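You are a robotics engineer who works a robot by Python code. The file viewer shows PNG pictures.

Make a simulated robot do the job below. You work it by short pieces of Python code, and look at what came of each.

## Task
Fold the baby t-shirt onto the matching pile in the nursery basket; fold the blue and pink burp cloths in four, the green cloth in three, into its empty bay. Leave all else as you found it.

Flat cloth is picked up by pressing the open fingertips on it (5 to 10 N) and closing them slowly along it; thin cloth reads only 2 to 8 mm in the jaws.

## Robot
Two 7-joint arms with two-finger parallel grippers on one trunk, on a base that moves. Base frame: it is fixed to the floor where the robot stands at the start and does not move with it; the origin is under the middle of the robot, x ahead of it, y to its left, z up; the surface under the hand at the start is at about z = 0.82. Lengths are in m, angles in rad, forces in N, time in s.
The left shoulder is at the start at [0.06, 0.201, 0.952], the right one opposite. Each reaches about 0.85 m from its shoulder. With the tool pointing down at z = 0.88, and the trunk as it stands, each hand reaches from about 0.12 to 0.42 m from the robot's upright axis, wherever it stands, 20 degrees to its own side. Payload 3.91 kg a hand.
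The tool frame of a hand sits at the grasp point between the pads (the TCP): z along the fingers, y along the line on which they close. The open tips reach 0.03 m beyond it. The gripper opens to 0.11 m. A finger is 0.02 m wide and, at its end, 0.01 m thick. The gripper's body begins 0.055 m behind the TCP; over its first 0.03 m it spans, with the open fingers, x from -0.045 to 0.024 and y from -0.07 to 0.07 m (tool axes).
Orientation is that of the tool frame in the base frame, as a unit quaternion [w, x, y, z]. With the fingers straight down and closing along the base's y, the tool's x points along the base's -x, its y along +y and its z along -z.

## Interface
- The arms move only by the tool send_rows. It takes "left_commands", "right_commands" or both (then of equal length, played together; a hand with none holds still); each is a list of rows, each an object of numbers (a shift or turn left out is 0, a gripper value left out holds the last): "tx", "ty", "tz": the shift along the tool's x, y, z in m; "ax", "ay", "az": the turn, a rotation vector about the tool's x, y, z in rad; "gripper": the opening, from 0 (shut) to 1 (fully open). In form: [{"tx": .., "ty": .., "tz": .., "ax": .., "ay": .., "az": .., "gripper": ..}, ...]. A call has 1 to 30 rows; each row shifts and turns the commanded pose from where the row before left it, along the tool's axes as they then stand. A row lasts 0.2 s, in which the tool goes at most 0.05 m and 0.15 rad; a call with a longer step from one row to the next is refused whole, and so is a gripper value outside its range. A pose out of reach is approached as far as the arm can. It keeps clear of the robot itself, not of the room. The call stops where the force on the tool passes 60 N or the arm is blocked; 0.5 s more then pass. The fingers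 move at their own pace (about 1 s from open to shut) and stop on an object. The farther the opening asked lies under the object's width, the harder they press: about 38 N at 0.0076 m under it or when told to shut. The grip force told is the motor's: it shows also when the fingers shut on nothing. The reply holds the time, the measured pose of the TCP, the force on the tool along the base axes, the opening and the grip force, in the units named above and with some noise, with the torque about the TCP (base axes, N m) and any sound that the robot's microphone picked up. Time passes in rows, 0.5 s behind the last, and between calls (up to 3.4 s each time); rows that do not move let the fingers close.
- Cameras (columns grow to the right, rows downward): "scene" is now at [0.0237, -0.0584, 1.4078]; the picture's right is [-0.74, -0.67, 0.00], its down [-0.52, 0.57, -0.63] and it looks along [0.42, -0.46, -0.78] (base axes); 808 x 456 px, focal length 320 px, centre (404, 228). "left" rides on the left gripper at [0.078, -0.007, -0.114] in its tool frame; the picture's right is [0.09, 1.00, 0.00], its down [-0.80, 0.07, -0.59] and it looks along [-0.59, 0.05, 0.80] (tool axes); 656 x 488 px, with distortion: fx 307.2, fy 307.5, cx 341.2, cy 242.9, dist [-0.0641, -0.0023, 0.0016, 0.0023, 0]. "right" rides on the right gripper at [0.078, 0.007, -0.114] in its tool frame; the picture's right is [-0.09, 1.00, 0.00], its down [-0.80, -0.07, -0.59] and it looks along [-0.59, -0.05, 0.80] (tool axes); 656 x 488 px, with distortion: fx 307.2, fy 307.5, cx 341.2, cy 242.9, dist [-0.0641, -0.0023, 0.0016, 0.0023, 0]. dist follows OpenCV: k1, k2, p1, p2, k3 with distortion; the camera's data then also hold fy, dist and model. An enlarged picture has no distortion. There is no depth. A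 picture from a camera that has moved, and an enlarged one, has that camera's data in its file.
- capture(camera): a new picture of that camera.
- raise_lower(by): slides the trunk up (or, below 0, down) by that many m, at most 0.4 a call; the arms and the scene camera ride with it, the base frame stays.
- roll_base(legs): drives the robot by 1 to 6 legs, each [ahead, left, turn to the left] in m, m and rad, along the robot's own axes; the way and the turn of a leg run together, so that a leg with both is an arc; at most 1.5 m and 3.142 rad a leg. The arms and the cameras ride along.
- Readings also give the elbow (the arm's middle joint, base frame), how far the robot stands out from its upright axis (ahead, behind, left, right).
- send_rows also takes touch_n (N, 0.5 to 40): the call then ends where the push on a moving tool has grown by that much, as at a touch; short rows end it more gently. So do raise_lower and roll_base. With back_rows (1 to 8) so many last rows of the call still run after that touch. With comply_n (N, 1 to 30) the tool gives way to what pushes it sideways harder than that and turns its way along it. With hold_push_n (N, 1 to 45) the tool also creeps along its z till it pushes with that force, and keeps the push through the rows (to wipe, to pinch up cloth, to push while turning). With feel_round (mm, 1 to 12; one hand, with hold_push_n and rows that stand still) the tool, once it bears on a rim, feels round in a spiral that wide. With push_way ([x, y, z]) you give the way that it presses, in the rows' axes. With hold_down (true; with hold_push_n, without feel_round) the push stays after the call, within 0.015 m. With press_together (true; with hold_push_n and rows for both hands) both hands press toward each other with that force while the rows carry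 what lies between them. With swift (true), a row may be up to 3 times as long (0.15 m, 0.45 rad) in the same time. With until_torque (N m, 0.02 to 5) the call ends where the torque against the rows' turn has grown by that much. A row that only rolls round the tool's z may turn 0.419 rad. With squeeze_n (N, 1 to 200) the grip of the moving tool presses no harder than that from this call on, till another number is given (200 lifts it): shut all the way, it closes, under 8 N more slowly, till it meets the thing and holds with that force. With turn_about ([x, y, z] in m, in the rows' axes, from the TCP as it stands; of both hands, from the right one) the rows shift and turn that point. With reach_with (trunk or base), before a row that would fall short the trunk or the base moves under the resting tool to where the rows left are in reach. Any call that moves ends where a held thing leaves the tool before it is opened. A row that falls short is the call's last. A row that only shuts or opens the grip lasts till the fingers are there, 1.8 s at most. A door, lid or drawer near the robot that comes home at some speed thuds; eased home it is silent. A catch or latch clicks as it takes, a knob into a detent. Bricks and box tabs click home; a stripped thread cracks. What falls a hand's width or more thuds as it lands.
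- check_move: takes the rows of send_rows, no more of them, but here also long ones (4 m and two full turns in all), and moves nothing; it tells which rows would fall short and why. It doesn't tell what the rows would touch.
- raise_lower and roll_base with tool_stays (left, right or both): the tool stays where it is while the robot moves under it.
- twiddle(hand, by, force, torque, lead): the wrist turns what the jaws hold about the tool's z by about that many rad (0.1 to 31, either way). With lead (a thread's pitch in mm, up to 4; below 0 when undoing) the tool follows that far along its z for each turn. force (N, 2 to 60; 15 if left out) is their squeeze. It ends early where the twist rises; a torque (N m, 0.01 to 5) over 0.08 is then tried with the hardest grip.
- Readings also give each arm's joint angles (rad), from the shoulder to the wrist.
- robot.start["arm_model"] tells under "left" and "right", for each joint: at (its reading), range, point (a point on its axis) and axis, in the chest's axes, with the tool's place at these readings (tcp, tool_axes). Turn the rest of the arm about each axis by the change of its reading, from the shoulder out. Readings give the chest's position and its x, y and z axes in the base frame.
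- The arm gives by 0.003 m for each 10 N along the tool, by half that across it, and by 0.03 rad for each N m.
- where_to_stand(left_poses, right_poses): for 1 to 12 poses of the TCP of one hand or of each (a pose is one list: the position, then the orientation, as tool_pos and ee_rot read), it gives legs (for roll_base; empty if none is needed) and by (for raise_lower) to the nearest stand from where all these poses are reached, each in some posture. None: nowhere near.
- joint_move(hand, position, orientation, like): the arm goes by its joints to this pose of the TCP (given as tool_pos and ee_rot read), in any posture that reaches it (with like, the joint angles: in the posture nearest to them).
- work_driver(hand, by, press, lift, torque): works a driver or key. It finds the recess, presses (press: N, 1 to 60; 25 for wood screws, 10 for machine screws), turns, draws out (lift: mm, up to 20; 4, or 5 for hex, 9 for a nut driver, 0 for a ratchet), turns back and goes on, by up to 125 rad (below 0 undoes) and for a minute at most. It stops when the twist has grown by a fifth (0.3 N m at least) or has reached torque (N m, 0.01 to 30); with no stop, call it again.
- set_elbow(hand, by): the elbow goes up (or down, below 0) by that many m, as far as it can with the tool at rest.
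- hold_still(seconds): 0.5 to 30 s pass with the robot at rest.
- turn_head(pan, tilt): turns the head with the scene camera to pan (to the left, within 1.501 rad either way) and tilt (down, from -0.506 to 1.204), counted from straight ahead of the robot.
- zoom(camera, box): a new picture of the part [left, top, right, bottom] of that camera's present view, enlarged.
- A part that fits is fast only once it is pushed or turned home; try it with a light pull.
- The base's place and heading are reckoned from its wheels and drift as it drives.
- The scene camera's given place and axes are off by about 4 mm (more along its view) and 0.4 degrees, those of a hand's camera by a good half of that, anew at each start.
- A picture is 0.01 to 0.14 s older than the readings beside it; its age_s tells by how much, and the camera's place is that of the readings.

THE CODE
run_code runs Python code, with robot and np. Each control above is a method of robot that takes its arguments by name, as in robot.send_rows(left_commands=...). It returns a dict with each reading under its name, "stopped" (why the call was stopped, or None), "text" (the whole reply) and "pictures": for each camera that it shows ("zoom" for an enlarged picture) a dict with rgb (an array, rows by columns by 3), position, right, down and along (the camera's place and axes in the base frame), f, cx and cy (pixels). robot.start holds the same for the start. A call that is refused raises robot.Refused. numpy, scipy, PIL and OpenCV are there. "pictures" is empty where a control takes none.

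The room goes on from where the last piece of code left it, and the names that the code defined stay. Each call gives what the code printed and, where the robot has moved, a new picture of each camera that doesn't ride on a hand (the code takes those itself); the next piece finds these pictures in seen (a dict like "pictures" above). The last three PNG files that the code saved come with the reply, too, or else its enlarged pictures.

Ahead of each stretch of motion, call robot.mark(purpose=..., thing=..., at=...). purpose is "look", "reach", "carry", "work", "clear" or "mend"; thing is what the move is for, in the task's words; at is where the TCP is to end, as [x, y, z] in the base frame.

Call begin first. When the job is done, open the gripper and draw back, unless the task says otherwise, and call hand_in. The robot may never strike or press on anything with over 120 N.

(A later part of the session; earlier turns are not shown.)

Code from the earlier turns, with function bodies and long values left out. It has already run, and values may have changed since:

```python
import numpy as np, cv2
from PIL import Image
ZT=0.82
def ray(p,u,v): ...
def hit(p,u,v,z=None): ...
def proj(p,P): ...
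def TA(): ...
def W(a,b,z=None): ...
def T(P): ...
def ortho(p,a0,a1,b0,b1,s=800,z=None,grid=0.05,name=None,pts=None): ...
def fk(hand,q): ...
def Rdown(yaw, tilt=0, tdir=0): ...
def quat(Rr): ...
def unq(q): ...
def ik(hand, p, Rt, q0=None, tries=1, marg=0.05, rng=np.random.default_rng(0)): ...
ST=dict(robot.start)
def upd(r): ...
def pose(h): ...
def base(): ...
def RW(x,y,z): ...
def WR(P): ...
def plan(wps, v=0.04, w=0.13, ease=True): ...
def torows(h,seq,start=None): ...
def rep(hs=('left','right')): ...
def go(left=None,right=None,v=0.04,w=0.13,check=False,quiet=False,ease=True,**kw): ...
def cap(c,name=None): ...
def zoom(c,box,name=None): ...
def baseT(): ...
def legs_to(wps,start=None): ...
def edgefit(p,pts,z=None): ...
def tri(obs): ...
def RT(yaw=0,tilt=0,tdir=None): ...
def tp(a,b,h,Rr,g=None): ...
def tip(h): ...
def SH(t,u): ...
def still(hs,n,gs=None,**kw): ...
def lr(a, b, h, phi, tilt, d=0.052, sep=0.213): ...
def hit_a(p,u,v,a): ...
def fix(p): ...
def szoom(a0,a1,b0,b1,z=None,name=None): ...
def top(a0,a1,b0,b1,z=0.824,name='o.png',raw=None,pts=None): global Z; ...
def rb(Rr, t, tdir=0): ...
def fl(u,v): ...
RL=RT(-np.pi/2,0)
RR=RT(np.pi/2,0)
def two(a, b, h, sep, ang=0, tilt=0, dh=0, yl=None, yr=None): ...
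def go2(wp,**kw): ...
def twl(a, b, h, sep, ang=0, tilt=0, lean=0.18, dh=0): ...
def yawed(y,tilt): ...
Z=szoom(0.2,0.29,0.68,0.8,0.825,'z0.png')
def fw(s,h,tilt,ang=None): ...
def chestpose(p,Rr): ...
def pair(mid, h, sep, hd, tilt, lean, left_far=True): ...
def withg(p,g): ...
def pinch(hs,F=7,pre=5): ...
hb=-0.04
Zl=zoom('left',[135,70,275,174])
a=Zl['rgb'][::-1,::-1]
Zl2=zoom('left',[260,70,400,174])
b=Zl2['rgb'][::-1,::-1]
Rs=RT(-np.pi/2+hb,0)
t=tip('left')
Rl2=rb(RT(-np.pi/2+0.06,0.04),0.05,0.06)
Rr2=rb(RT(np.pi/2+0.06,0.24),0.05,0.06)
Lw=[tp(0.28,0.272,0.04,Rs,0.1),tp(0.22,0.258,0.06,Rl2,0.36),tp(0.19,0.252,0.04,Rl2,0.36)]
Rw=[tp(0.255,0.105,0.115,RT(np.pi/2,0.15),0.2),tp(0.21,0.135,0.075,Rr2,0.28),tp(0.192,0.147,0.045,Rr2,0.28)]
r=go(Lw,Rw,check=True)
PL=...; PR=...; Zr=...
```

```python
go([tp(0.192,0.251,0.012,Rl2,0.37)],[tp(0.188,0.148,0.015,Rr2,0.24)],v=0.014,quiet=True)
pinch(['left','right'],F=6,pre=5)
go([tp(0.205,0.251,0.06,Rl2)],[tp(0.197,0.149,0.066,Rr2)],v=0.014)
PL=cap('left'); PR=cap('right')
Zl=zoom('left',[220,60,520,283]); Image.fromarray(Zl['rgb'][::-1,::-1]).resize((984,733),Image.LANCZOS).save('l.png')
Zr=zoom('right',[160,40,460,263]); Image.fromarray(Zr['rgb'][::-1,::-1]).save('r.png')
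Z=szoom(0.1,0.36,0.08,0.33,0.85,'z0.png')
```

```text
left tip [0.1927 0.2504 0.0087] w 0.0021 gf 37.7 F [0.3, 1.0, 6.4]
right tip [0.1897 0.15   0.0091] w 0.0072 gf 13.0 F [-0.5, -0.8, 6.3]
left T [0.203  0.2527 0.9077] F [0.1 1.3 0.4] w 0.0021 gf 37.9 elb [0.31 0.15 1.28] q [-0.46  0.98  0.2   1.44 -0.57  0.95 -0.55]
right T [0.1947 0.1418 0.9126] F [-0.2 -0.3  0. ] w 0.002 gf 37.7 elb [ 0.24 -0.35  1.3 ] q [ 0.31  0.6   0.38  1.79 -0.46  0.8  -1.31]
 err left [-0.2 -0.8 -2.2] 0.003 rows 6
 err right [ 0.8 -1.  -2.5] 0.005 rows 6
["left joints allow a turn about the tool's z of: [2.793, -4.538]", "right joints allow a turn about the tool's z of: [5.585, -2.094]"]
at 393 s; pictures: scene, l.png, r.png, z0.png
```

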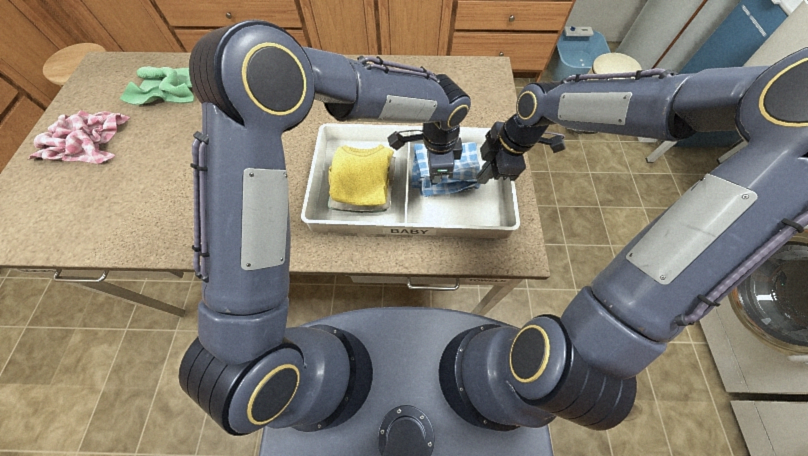

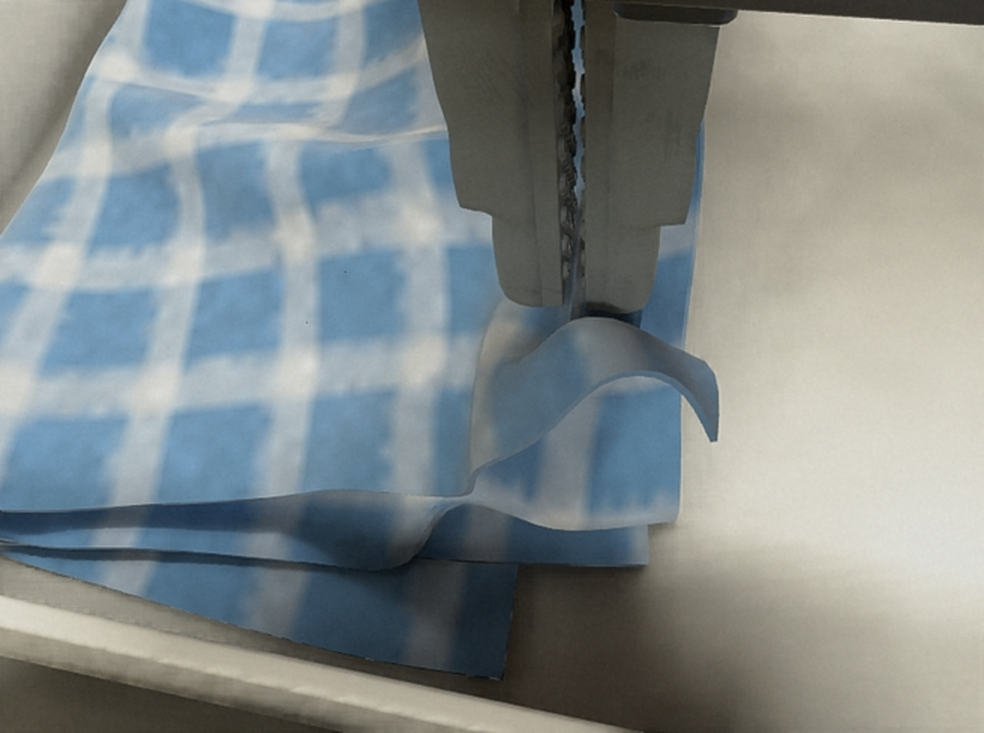

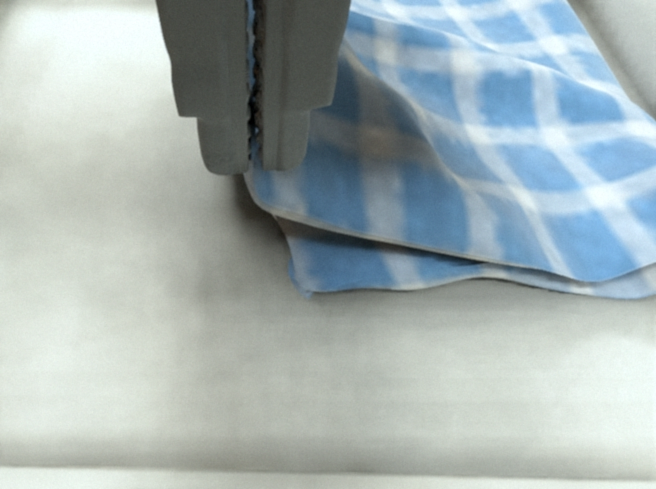

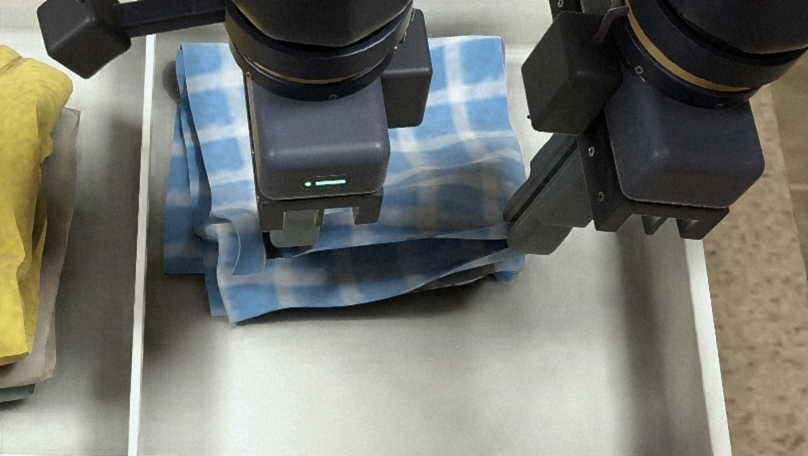

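```python
def f15(u,v): return 655.5-u/1.5, 488.5-v/1.5
for n,o in dict(innerTop=[(Z,232,323),(Zl,*f15(678,522))],innerLow=[(Z,210,316),(Zl,*f15(647,566))],outerLow=[(Z,165,272),(Zl,*f15(502,678))],outerTop=[(Z,234,274),(Zl,*f15(716,440))]).items():
    X,res=tri(o); print(n,T(X).round(4),res)
for n,(u,v,z) in dict(foldL=(181,43,0.835),foldR=(502,36,0.843),lowR=(523,278,0.83)).items(): print(n,T(hit(Z,u,v,z)).round(4))
print(tip('left'),tip('right'))
```

```text
innerTop [0.1859 0.2761 0.8219] [0.0001 0.0001]
innerLow [0.1908 0.2856 0.8211] [0.001 0.001]
outerLow [0.2145 0.3075 0.8225] [0.0003 0.0003]
outerTop [0.1811 0.2779 0.8708] [0.0002 0.0002]
foldL [0.3455 0.2986 0.835 ]
foldR [0.3429 0.1367 0.843 ]
lowR [0.2059 0.1377 0.83  ]
[0.20458256 0.25168908 0.05776247] [0.19567053 0.1489933  0.06349878]
at 393 s; pictures: none, as the robot has not moved
```

```python
Rl3=rb(Rl2,0.2); Rr3=rb(Rr2,0.2)
go([tp(0.198,0.254,0.022,Rl3),tp(0.212,0.257,0.017,Rl3),tp(0.222,0.258,0.016,Rl3)],[tp(0.192,0.149,0.026,Rr3),tp(0.20,0.15,0.021,Rr3),tp(0.207,0.151,0.02,Rr3)],v=[0.016,0.008,0.008])
PL=cap('left','l.png'); PR=cap('right','r.png')
top(0.05,0.38,0.05,0.36,z=0.83);
```

```text
left T [0.2144 0.2591 0.8654] F [1.9 2.  1.4] w 0.0021 gf 38.3 elb [0.3  0.13 1.28] q [-0.55  1.    0.04  1.58 -0.76  0.65 -0.36]
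right T [0.2006 0.1443 0.868 ] F [-1.7 -1.3  2.2] w 0.002 gf 38.0 elb [ 0.25 -0.34  1.3 ] q [ 0.28  0.64  0.26  1.93 -0.63  0.41 -1.23]
 err left [ 0.1 -0.1  0.4] 0.005 rows 7
 err right [-0.6  0.  -0.3] 0.005 rows 7
["left joints allow a turn about the tool's z of: [2.793, -4.712]", "right joints allow a turn about the tool's z of: [5.76, -2.269]"]
at 395 s; pictures: scene, l.png, r.png, o.png
```

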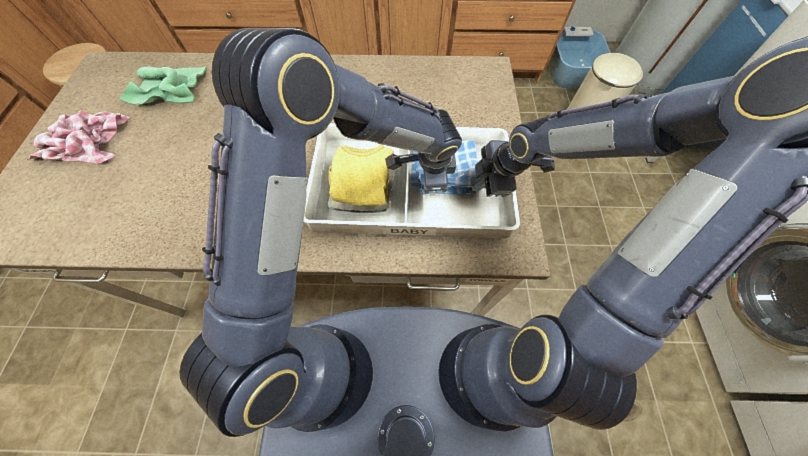

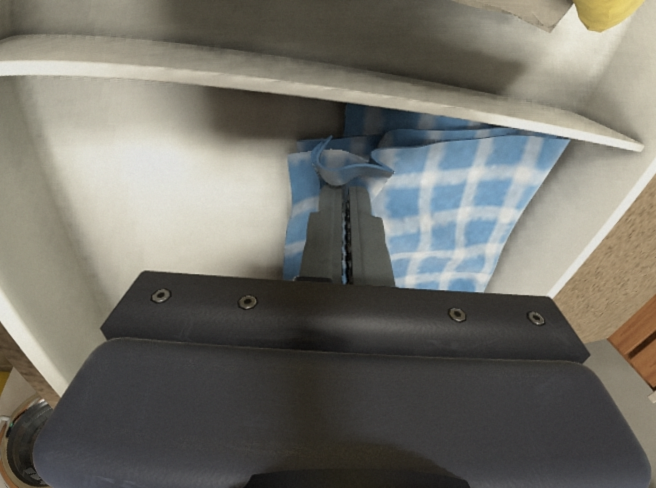

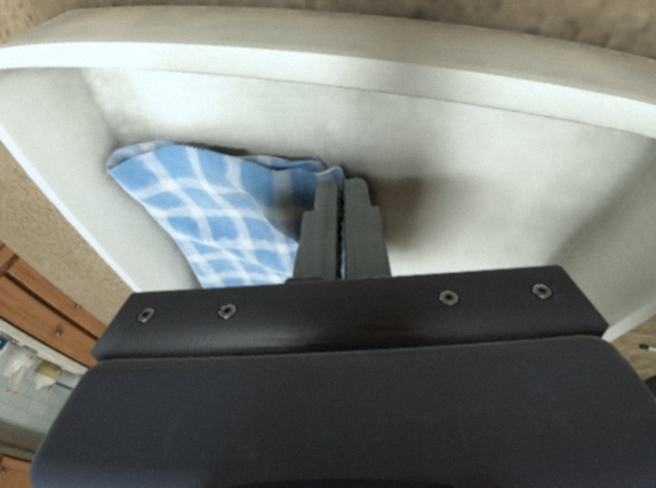

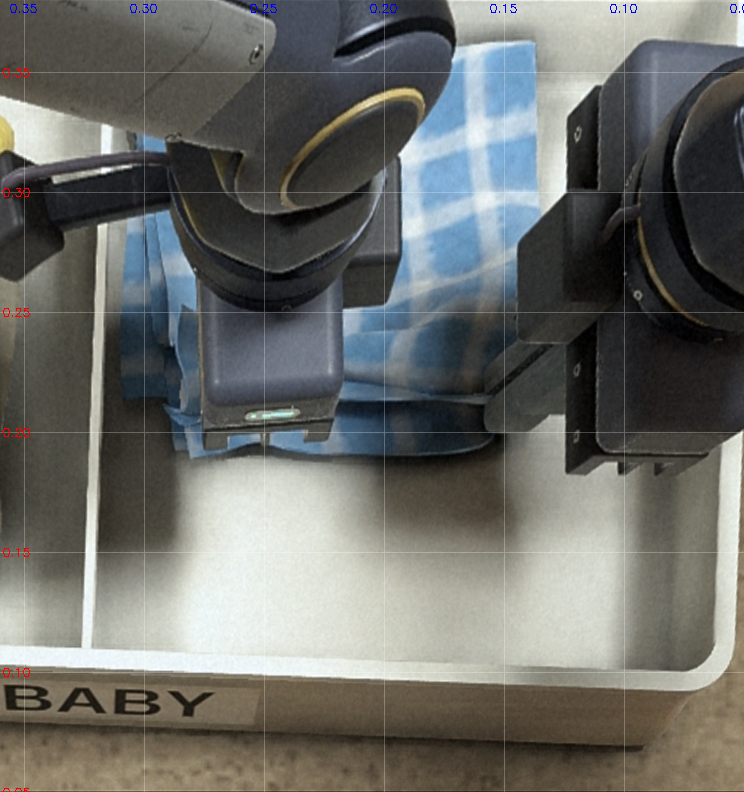

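```python
rep()
top(0.0,0.45,0.0,0.6,0.835,'t.png')
```

```text
left T [0.2144 0.2591 0.8654] F [1.9 2.  1.4] w 0.0021 gf 38.3 elb [0.3  0.13 1.28] q [-0.55  1.    0.04  1.58 -0.76  0.65 -0.36]
right T [0.2006 0.1443 0.868 ] F [-1.7 -1.3  2.2] w 0.002 gf 38.0 elb [ 0.25 -0.34  1.3 ] q [ 0.28  0.64  0.26  1.93 -0.63  0.41 -1.23]
at 395 s; pictures: t.png
```

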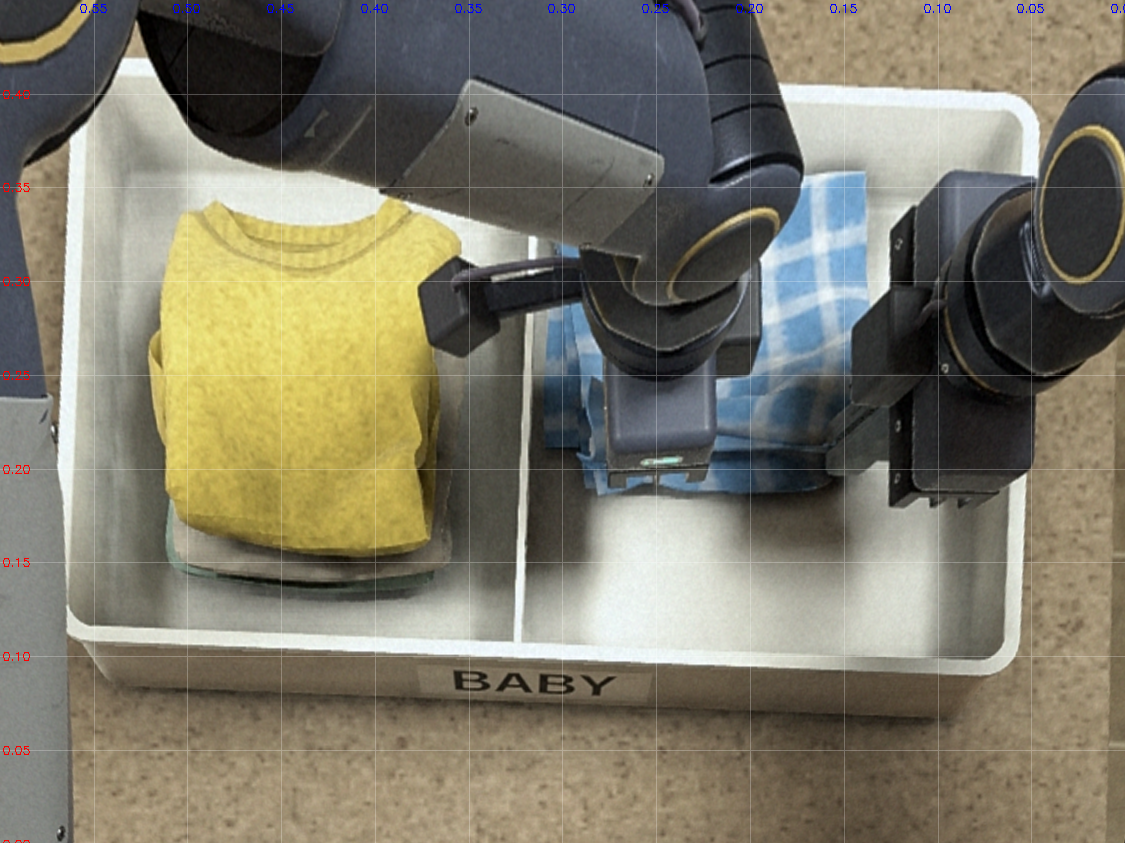

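```python
print(tip('left'),tip('right'))
Rl=pose('left')[1]; Rr_=pose('right')[1]
print(Rl.apply([0,0,1]),Rr_.apply([0,0,1]))
tl,tr=tip('left'),tip('right')
robot.mark(purpose='clear',thing='blue burp cloth',at=list(W(0.18,0.26,ZT+0.2)))
still(['left','right'],2,gs=[0.1,0.17])
L=[tp(tl[0]-0.018,tl[1],tl[2]+0.002,Rl,0.17),tp(tl[0]-0.035,tl[1]+0.005,0.05,Rl,0.2),tp(0.15,0.36,0.20,RL,0.3)]
R=[tp(tr[0]-0.018,tr[1],tr[2]+0.0,Rr_,0.17),tp(tr[0]-0.035,tr[1]-0.005,0.05,Rr_,0.2),tp(0.15,0.06,0.20,RR,0.3)]
go2(list(zip(L,R)),v=0.03)
top(0.0,0.45,0.0,0.6,0.835,'t.png')
```

```text
[0.22179035 0.25794056 0.01634093] [0.20727835 0.15143408 0.01965092]
[-0.11446477  0.2205504  -0.96863581] [-0.32485464  0.0387621  -0.94496929]
check 9 every row is in reach
left T [0.1496 0.3605 1.0505] F [-0.1  1.1  0.4] w 0.0331 gf 0.0 elb [0.21 0.25 1.36] q [-0.38  0.52  0.24  1.64 -0.43  1.24 -0.78]
right T [0.1495 0.0612 1.0503] F [ 0.  -0.1  0.2] w 0.0329 gf 0.1 elb [ 0.13 -0.33  1.36] q [ 0.27  0.24  0.35  1.75 -0.46  1.23 -1.33]
 err left [-0.2 -0.6  0.5] 0.002 rows 9
 err right [-0.7 -1.1  0.3] 0.004 rows 9
["left joints allow a turn about the tool's z of: [2.618, -5.061]", "right joints allow a turn about the tool's z of: [4.363, -1.745]"]
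at 399 s; pictures: scene, t.png
```

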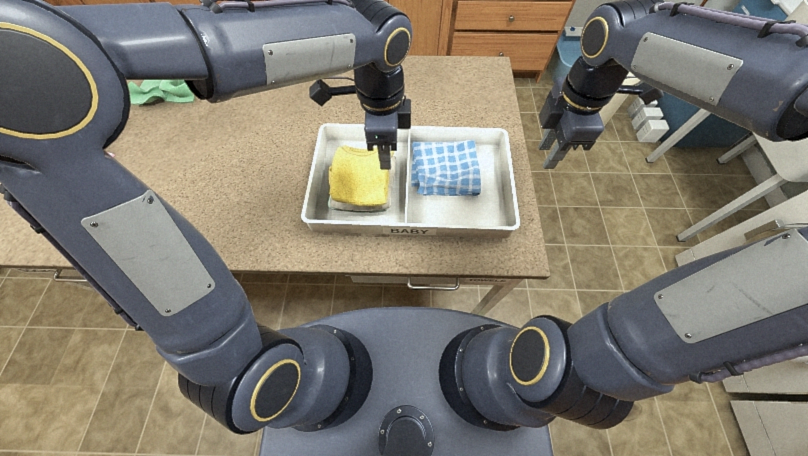

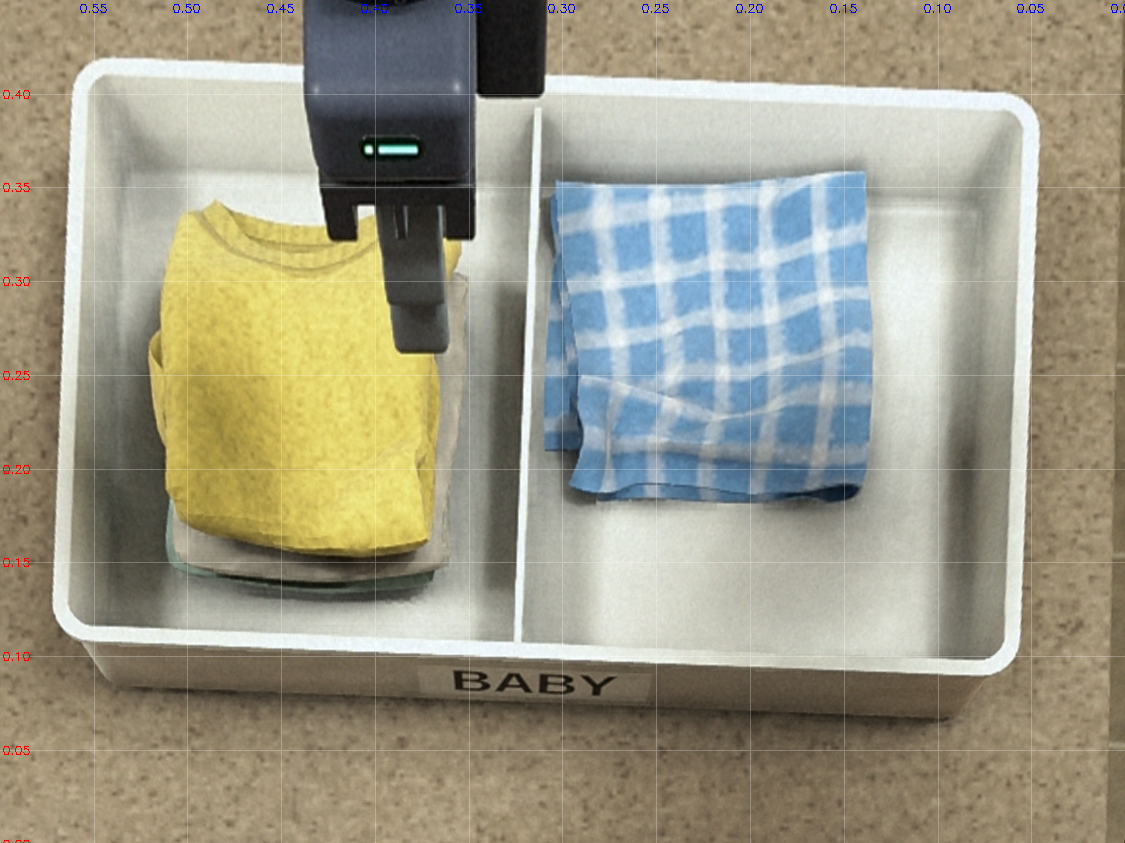

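```python
pl=cap('left'); pr=cap('right')
Image.fromarray(pl['rgb'][::-1,::-1]).save('l.png'); Image.fromarray(pr['rgb'][::-1,::-1]).save('r.png')
szoom(0.15,0.38,0.1,0.34,0.83,'z.png')
```

```text
at 399 s; pictures: l.png, r.png, z.png
```

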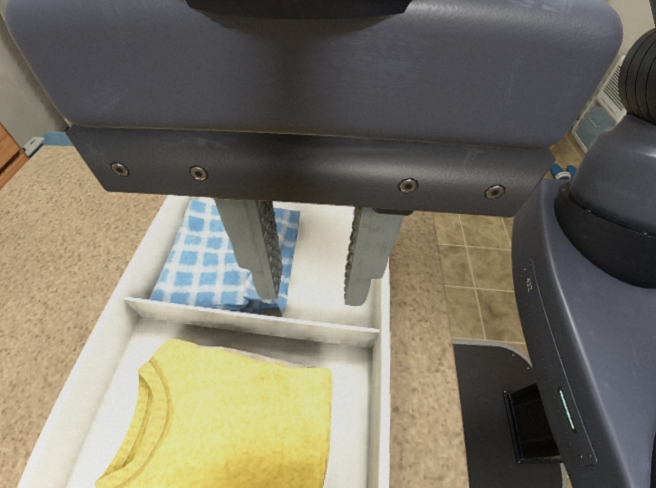

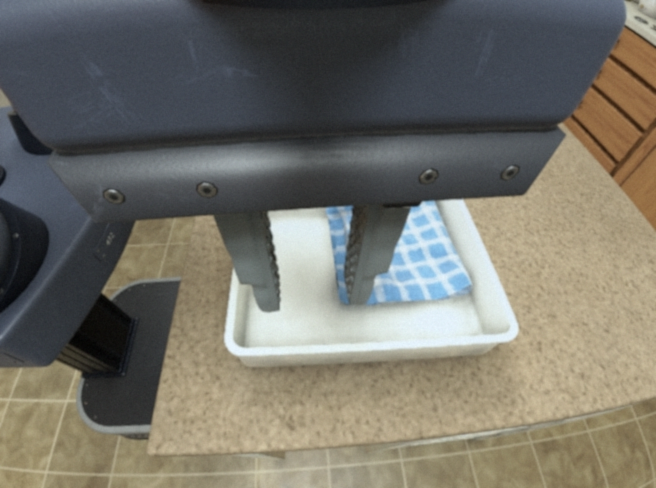

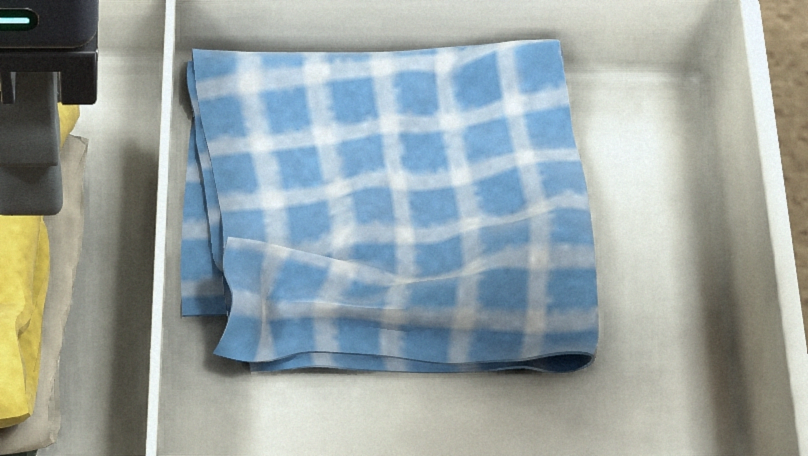

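```python
robot.mark(purpose='reach',thing='pink burp cloth',at=list(W(0.15,1.0,ZT+0.23)))
r=upd(robot.roll_base(legs=legs_to([(-0.28,0.97,0)])))
print(r['stopped'],baseT()); rep()
top(0.15,0.75,0.85,1.40,0.825,'t.png','raw.png')
```

```text
None [-0.28267934  0.97393578 -0.00117298]
left T [0.1425 1.0045 1.0498] F [0.  1.  0.6] w 0.0331 gf 0.0 elb [0.21 0.24 1.36] q [-0.38  0.52  0.24  1.64 -0.43  1.24 -0.78]
right T [0.1419 0.7054 1.0501] F [0.  0.1 0. ] w 0.0329 gf 0.1 elb [ 0.14 -0.34  1.36] q [ 0.27  0.24  0.35  1.75 -0.47  1.23 -1.32]
at 403 s; pictures: scene, raw.png, t.png
```

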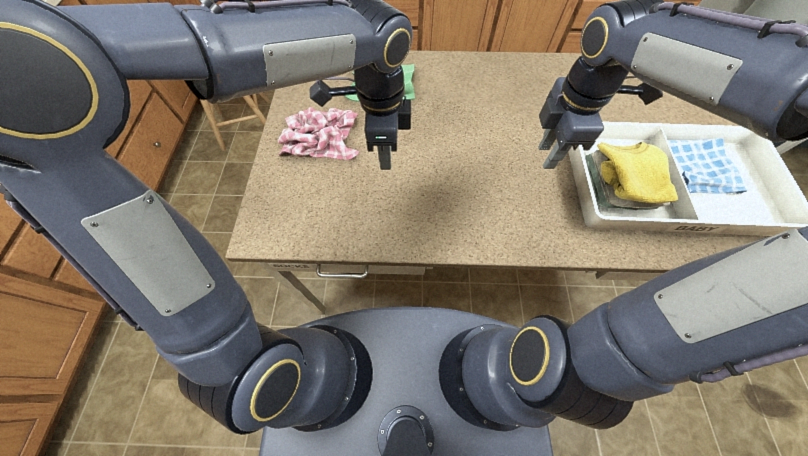

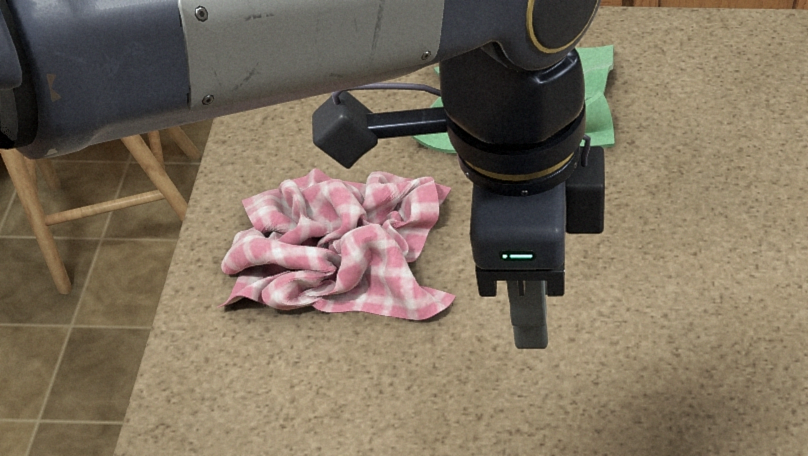

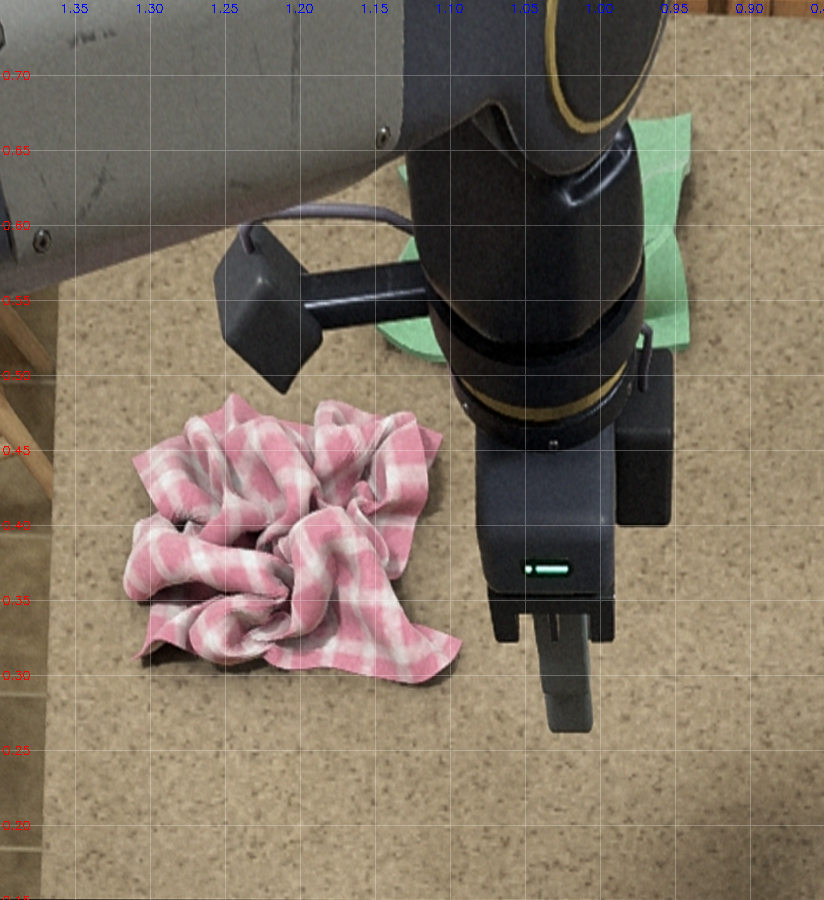

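```python
Zp=szoom(0.27,0.50,1.07,1.34,0.83,'z.png')
ortho(Zp,0.25,0.52,1.05,1.36,s=3000,z=0.825,name='o.png')
Zs=szoom(0.1,0.36,0.3,0.56,0.87,'s.png')
```

```text
at 403 s; pictures: z.png, o.png, s.png
```

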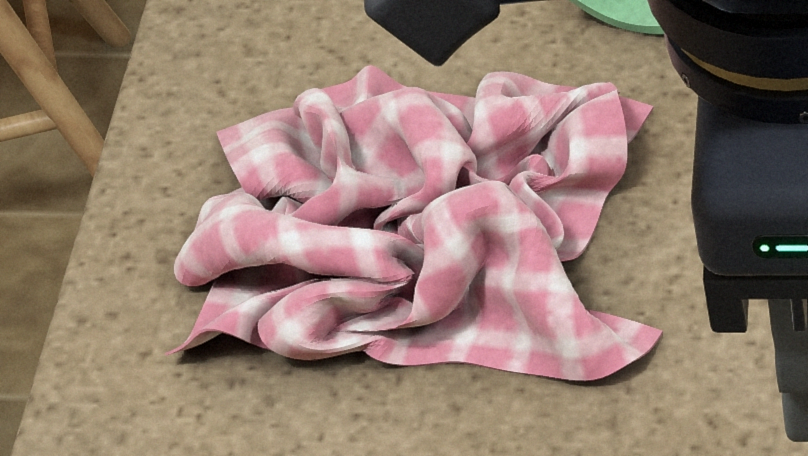

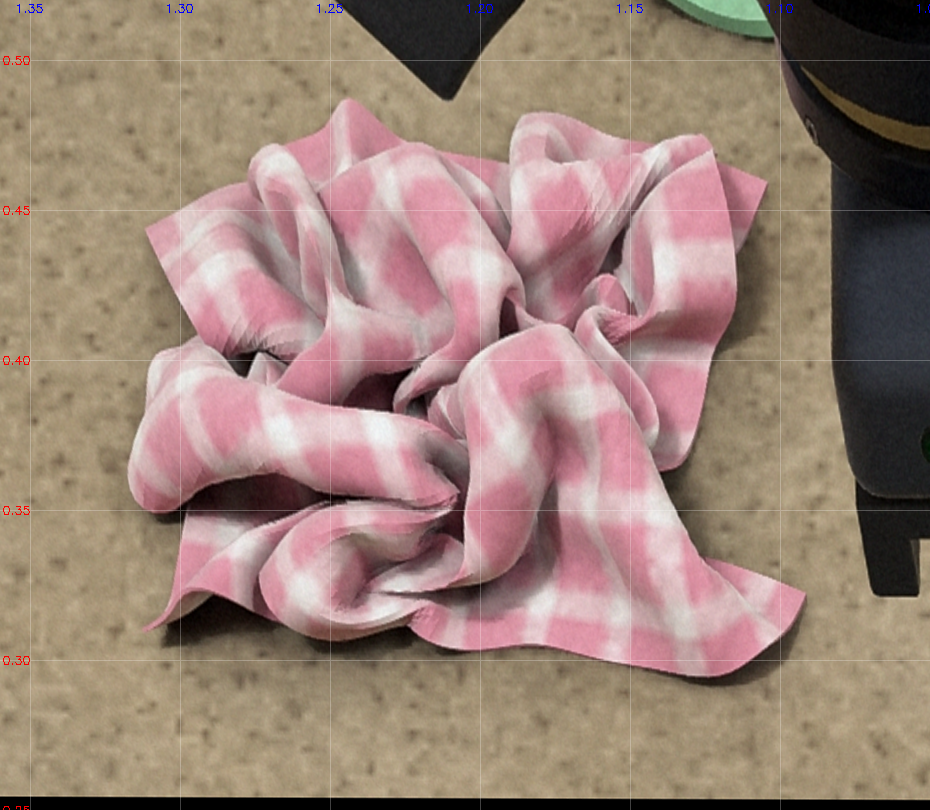

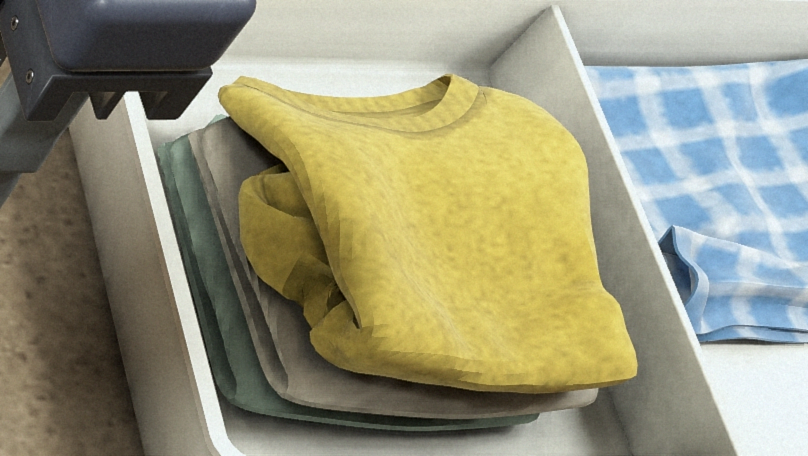

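```python
print([l for l in r['text'].split('\n') if 'stand' in l])
L=[tp(0.25,1.25,0.14,RL,0.3),tp(0.32,1.30,0.06,RL,0.3),tp(0.32,1.30,0.0,RL,0.3)]
R=[tp(0.25,1.0,0.14,RR,0.3),tp(0.315,1.105,0.06,RT(np.pi/2+0.5),0.3),tp(0.315,1.105,0.0,RT(np.pi/2+0.5),0.3)]
go(L,R,check=True)
```

```text
['stands out: [0.48, 0.29, 0.31, 0.4]']
check 15 every row is in reach
at 403 s; pictures: scene
```

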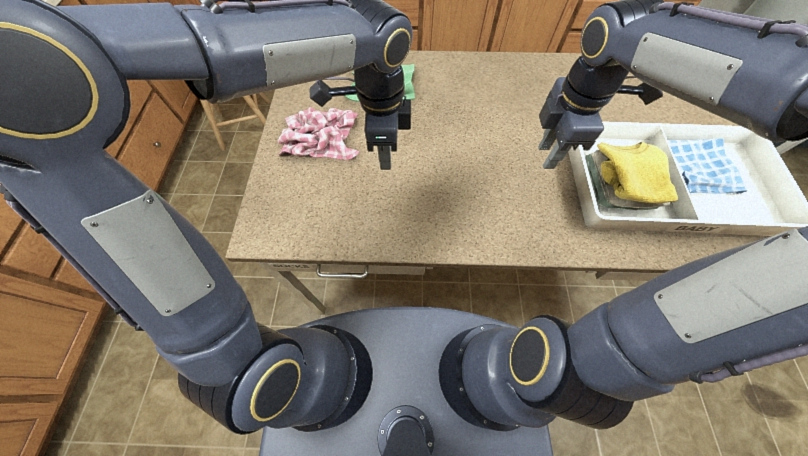

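```python
robot.mark(purpose='reach',thing='pink burp cloth',at=list(W(0.32,1.30,ZT+0.09)))
L=[tp(0.26,1.25,0.14,RL,0.3),tp(0.318,1.305,0.06,RL,0.3)]
R=[tp(0.26,1.0,0.14,RT(np.pi/2+0.2),0.3),tp(0.313,1.10,0.06,RT(np.pi/2+0.35),0.3)]
go2(list(zip(L,R)))
pl=cap('left'); pr=cap('right')
Zl=zoom('left',[220,60,460,240]); Zr=zoom('right',[220,60,460,240])
Image.fromarray(np.hstack([pl['rgb'][::-1,::-1],pr['rgb'][::-1,::-1]])).save('h.png')
a=ortho(pl,0.26,0.40,1.22,1.36,s=4000,z=0.823,grid=0.02,name='l.png'); b=ortho(pr,0.26,0.40,1.05,1.19,s=4000,z=0.823,grid=0.02,name='r.png')
```

```text
check 13 every row is in reach
left T [0.3178 1.3052 0.91  ] F [-0.2  0.7  0.1] w 0.0331 gf 0.0 elb [0.31 0.33 1.24] q [ 0.24  0.87  0.09  1.09 -0.46  1.15 -1.57]
right T [0.3131 1.0998 0.9091] F [-0.1  0.   0.2] w 0.0329 gf 0.1 elb [ 0.36 -0.08  1.15] q [-0.47  1.44  0.38  0.5  -0.68  1.46 -1.2 ]
 err left [-0.  -0.2  0. ] 0.005 rows 13
 err right [ 0.1  0.2 -0.9] 0.004 rows 13
["left joints allow a turn about the tool's z of: [1.571, -5.236]", "right joints allow a turn about the tool's z of: [4.363, -1.745]"]
at 407 s; pictures: scene, h.png, l.png, r.png
```

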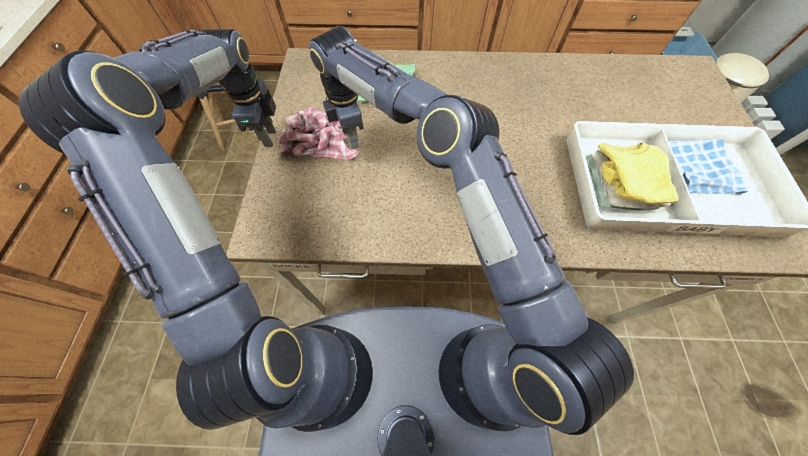

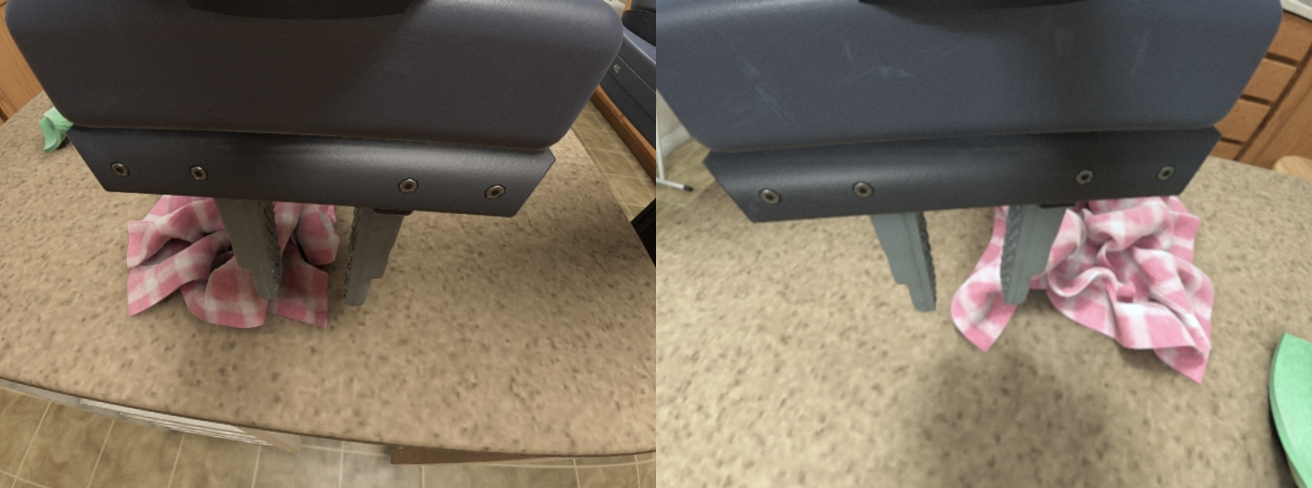

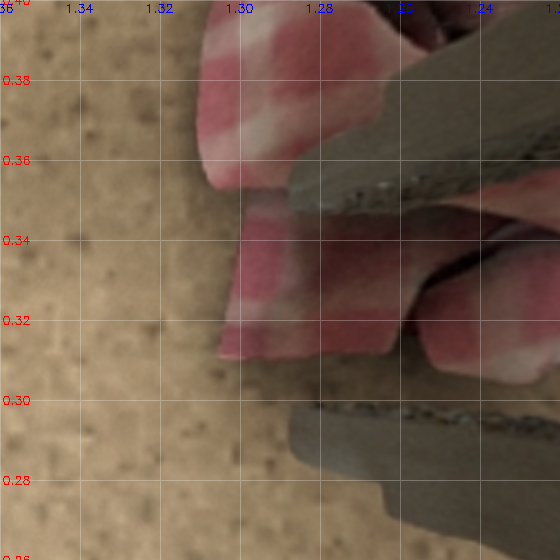

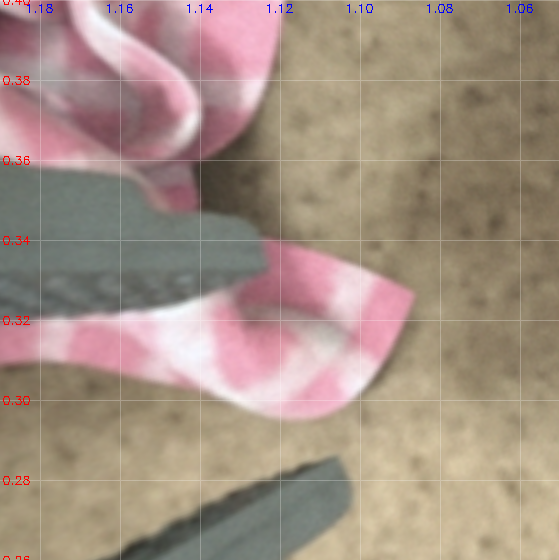

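```python
Rl1=RT(-np.pi/2-0.1); Rr1=RT(2.55)
L=[tp(0.3225,1.2945,0.03,Rl1,0.27),tp(0.3225,1.2945,0.008,Rl1,0.27)]
R=[tp(0.3205,1.104,0.03,Rr1,0.3),tp(0.3205,1.104,0.008,Rr1,0.3)]
robot.mark(purpose='reach',thing='pink burp cloth',at=list(L[-1][0]))
go2(list(zip(L,R)),v=0.025)
pl=cap('left'); pr=cap('right')
Zl=zoom('left',[250,120,440,260]); Zr=zoom('right',[250,120,440,260])
Image.fromarray(np.hstack([Zl['rgb'][::-1,::-1],Zr['rgb'][::-1,::-1]])).save('h.png')
print(tip('left'),tip('right'))
```

```text
check 7 every row is in reach
left T [0.322  1.2946 0.858 ] F [0.2 1.1 0.6] w 0.0302 gf 0.1 elb [0.33 0.33 1.22] q [ 0.25  0.97  0.09  1.09 -0.49  1.07 -1.63]
right T [0.3204 1.1049 0.8584] F [ 0.  -0.1  1. ] w 0.033 gf 0.0 elb [ 0.36 -0.07  1.11] q [-0.45  1.56  0.4   0.42 -0.72  1.41 -1.85]
 err left [ 0.2 -0.5  0. ] 0.005 rows 7
 err right [-0.7 -0.7  0.4] 0.005 rows 7
["left joints allow a turn about the tool's z of: [1.571, -5.236]", "right joints allow a turn about the tool's z of: [4.887, -1.047]"]
[0.32187701 1.29462917 0.0080003 ] [0.32031186 1.10486289 0.00840012]
at 409 s; pictures: scene, h.png
```

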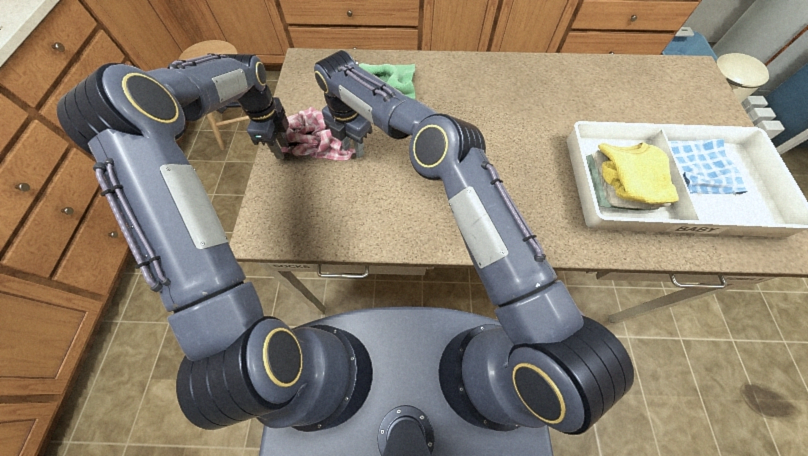

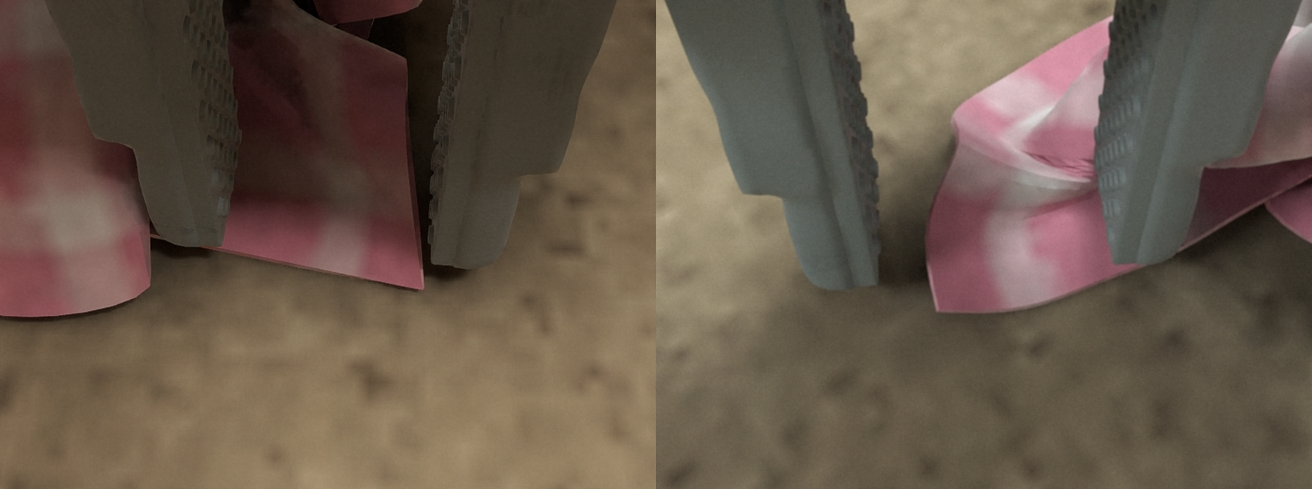

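```python
robot.mark(purpose='work',thing='pink burp cloth',at=list(pose('left')[0]))
pinch(['left','right'],7,5)
Zl=zoom('left',[220,80,470,280]); Zr=zoom('right',[220,80,470,280])
Image.fromarray(np.hstack([Zl['rgb'][::-1,::-1],Zr['rgb'][::-1,::-1]])).save('h.png')
```

```text
left tip [0.3233 1.2942 0.0016] w 0.0025 gf 38.2 F [-1.4, 2.8, 6.6]
right tip [0.3212 1.1041 0.0028] w 0.002 gf 32.3 F [-0.2, 0.2, 6.5]
at 412 s; pictures: scene, h.png
```

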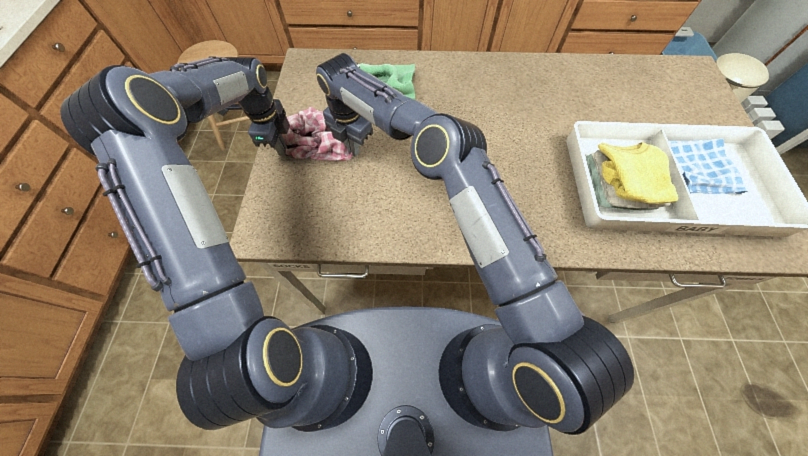

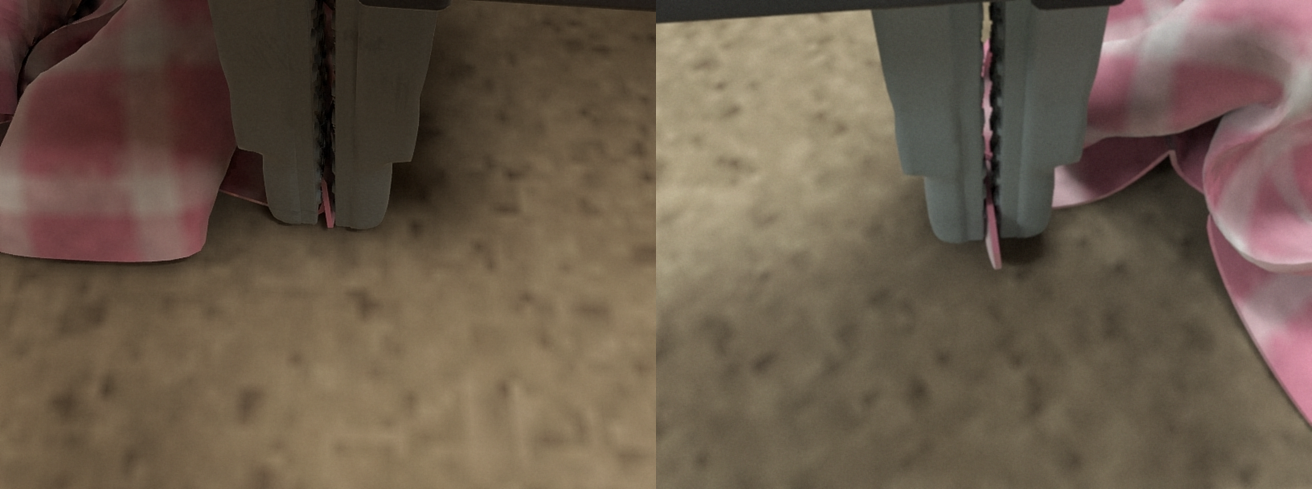

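```python
wp=[two(0.31,1.19,0.06,0.21,yr=0.6),two(0.30,1.14,0.18,0.235,tilt=0.15,yr=0.2),two(0.29,1.04,0.30,0.25,tilt=0.35),two(0.29,0.97,0.36,0.255,tilt=0.45)]
robot.mark(purpose='carry',thing='pink burp cloth',at=list(wp[-1][0][0]))
go2(wp,v=0.04)
S=fix(cap('scene')); Zp=fix(zoom('scene',[230,0,590,260],'z.png'))
```

```text
check 14 every row is in reach
left T [0.2765 1.0959 1.2019] F [0.2 1.3 0.9] w 0.0023 gf 38.6 elb [0.19 0.27 1.36] q [-0.3   0.42  0.19  1.24 -0.6   1.26 -1.06]
right T [0.2777 0.845  1.2046] F [-0.5  0.   0.2] w 0.002 gf 31.6 elb [ 0.2  -0.28  1.36] q [-0.26  0.43  0.26  1.22 -0.64  1.28 -1.06]
 err left [ 1.5  0.5 -5.1] 0.007 rows 14
 err right [-2.4 -0.9 -2.4] 0.007 rows 14
["left joints allow a turn about the tool's z of: [2.094, -4.887]", "right joints allow a turn about the tool's z of: [4.887, -2.094]"]
at 417 s; pictures: scene, z.png
```

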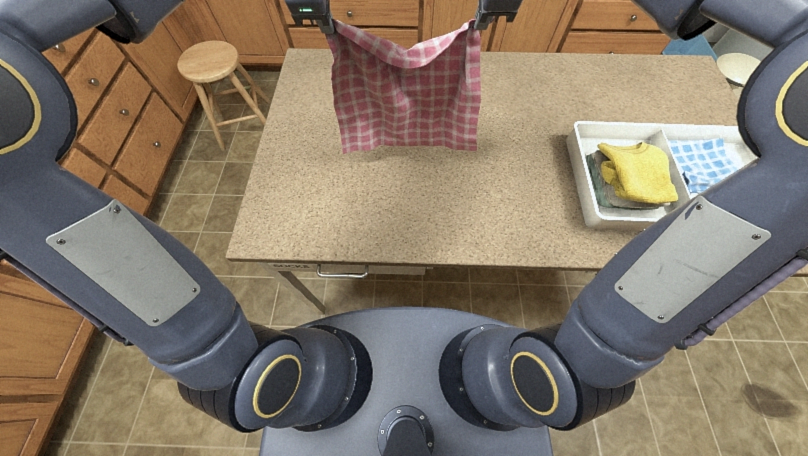

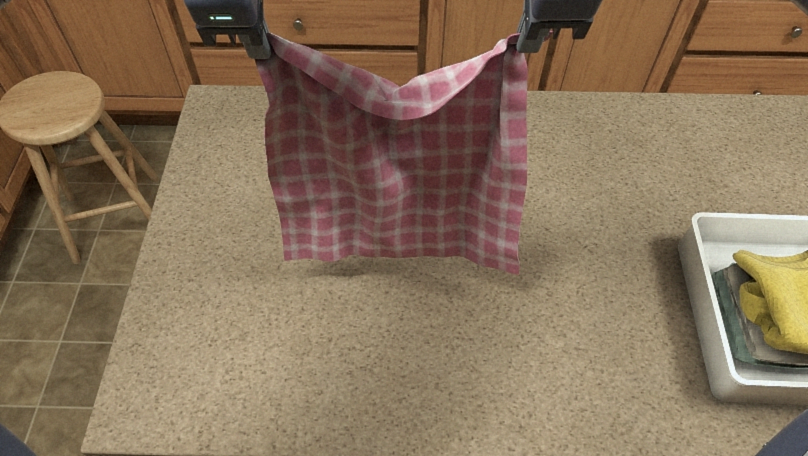

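```python
def hit_a(p,u,v,a):
    d=ray(p,u,v); P0=T(np.array(p['position'])); D=T(np.array(p['position'])+d)-P0
    s=(a-P0[0])/D[0]; X=P0+s*D; X[2]-=ZT; return X
for a in (0.28,0.30,0.32):
    print(a,[hit_a(Zp,u,v,a).round(3) for u,v in [(284,261),(519,273),(400,258),(272,35),(518,36),(400,120),(397,87)]])
print(tip('left'),tip('right'))
pl=cap('left'); pr=cap('right')
Image.fromarray(np.hstack([pl['rgb'][::-1,::-1],pr['rgb'][::-1,::-1]])).save('h.png')
Zq=fix(zoom('scene',[290,5,530,165],'z.png'))
```

```text
0.28 [array([0.28 , 1.125, 0.065]), array([0.28 , 0.791, 0.038]), array([0.28 , 0.963, 0.07 ]), array([0.28 , 1.082, 0.372]), array([0.28 , 0.858, 0.371]), array([0.28 , 0.965, 0.285]), array([0.28 , 0.968, 0.322])]
0.3 [array([0.3  , 1.131, 0.041]), array([0.3  , 0.784, 0.013]), array([0.3  , 0.963, 0.047]), array([0.3  , 1.086, 0.361]), array([0.3  , 0.853, 0.359]), array([0.3  , 0.964, 0.27 ]), array([0.3  , 0.968, 0.308])]
0.32 [array([0.32 , 1.137, 0.018]), array([ 0.32 ,  0.777, -0.011]), array([0.32 , 0.962, 0.024]), array([0.32 , 1.09 , 0.349]), array([0.32 , 0.849, 0.347]), array([0.32 , 0.964, 0.255]), array([0.32 , 0.968, 0.295])]
[0.28937911 1.09607308 0.3548255 ] [0.29060149 0.84484175 0.3575308 ]
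at 418 s; pictures: h.png, z.png
```

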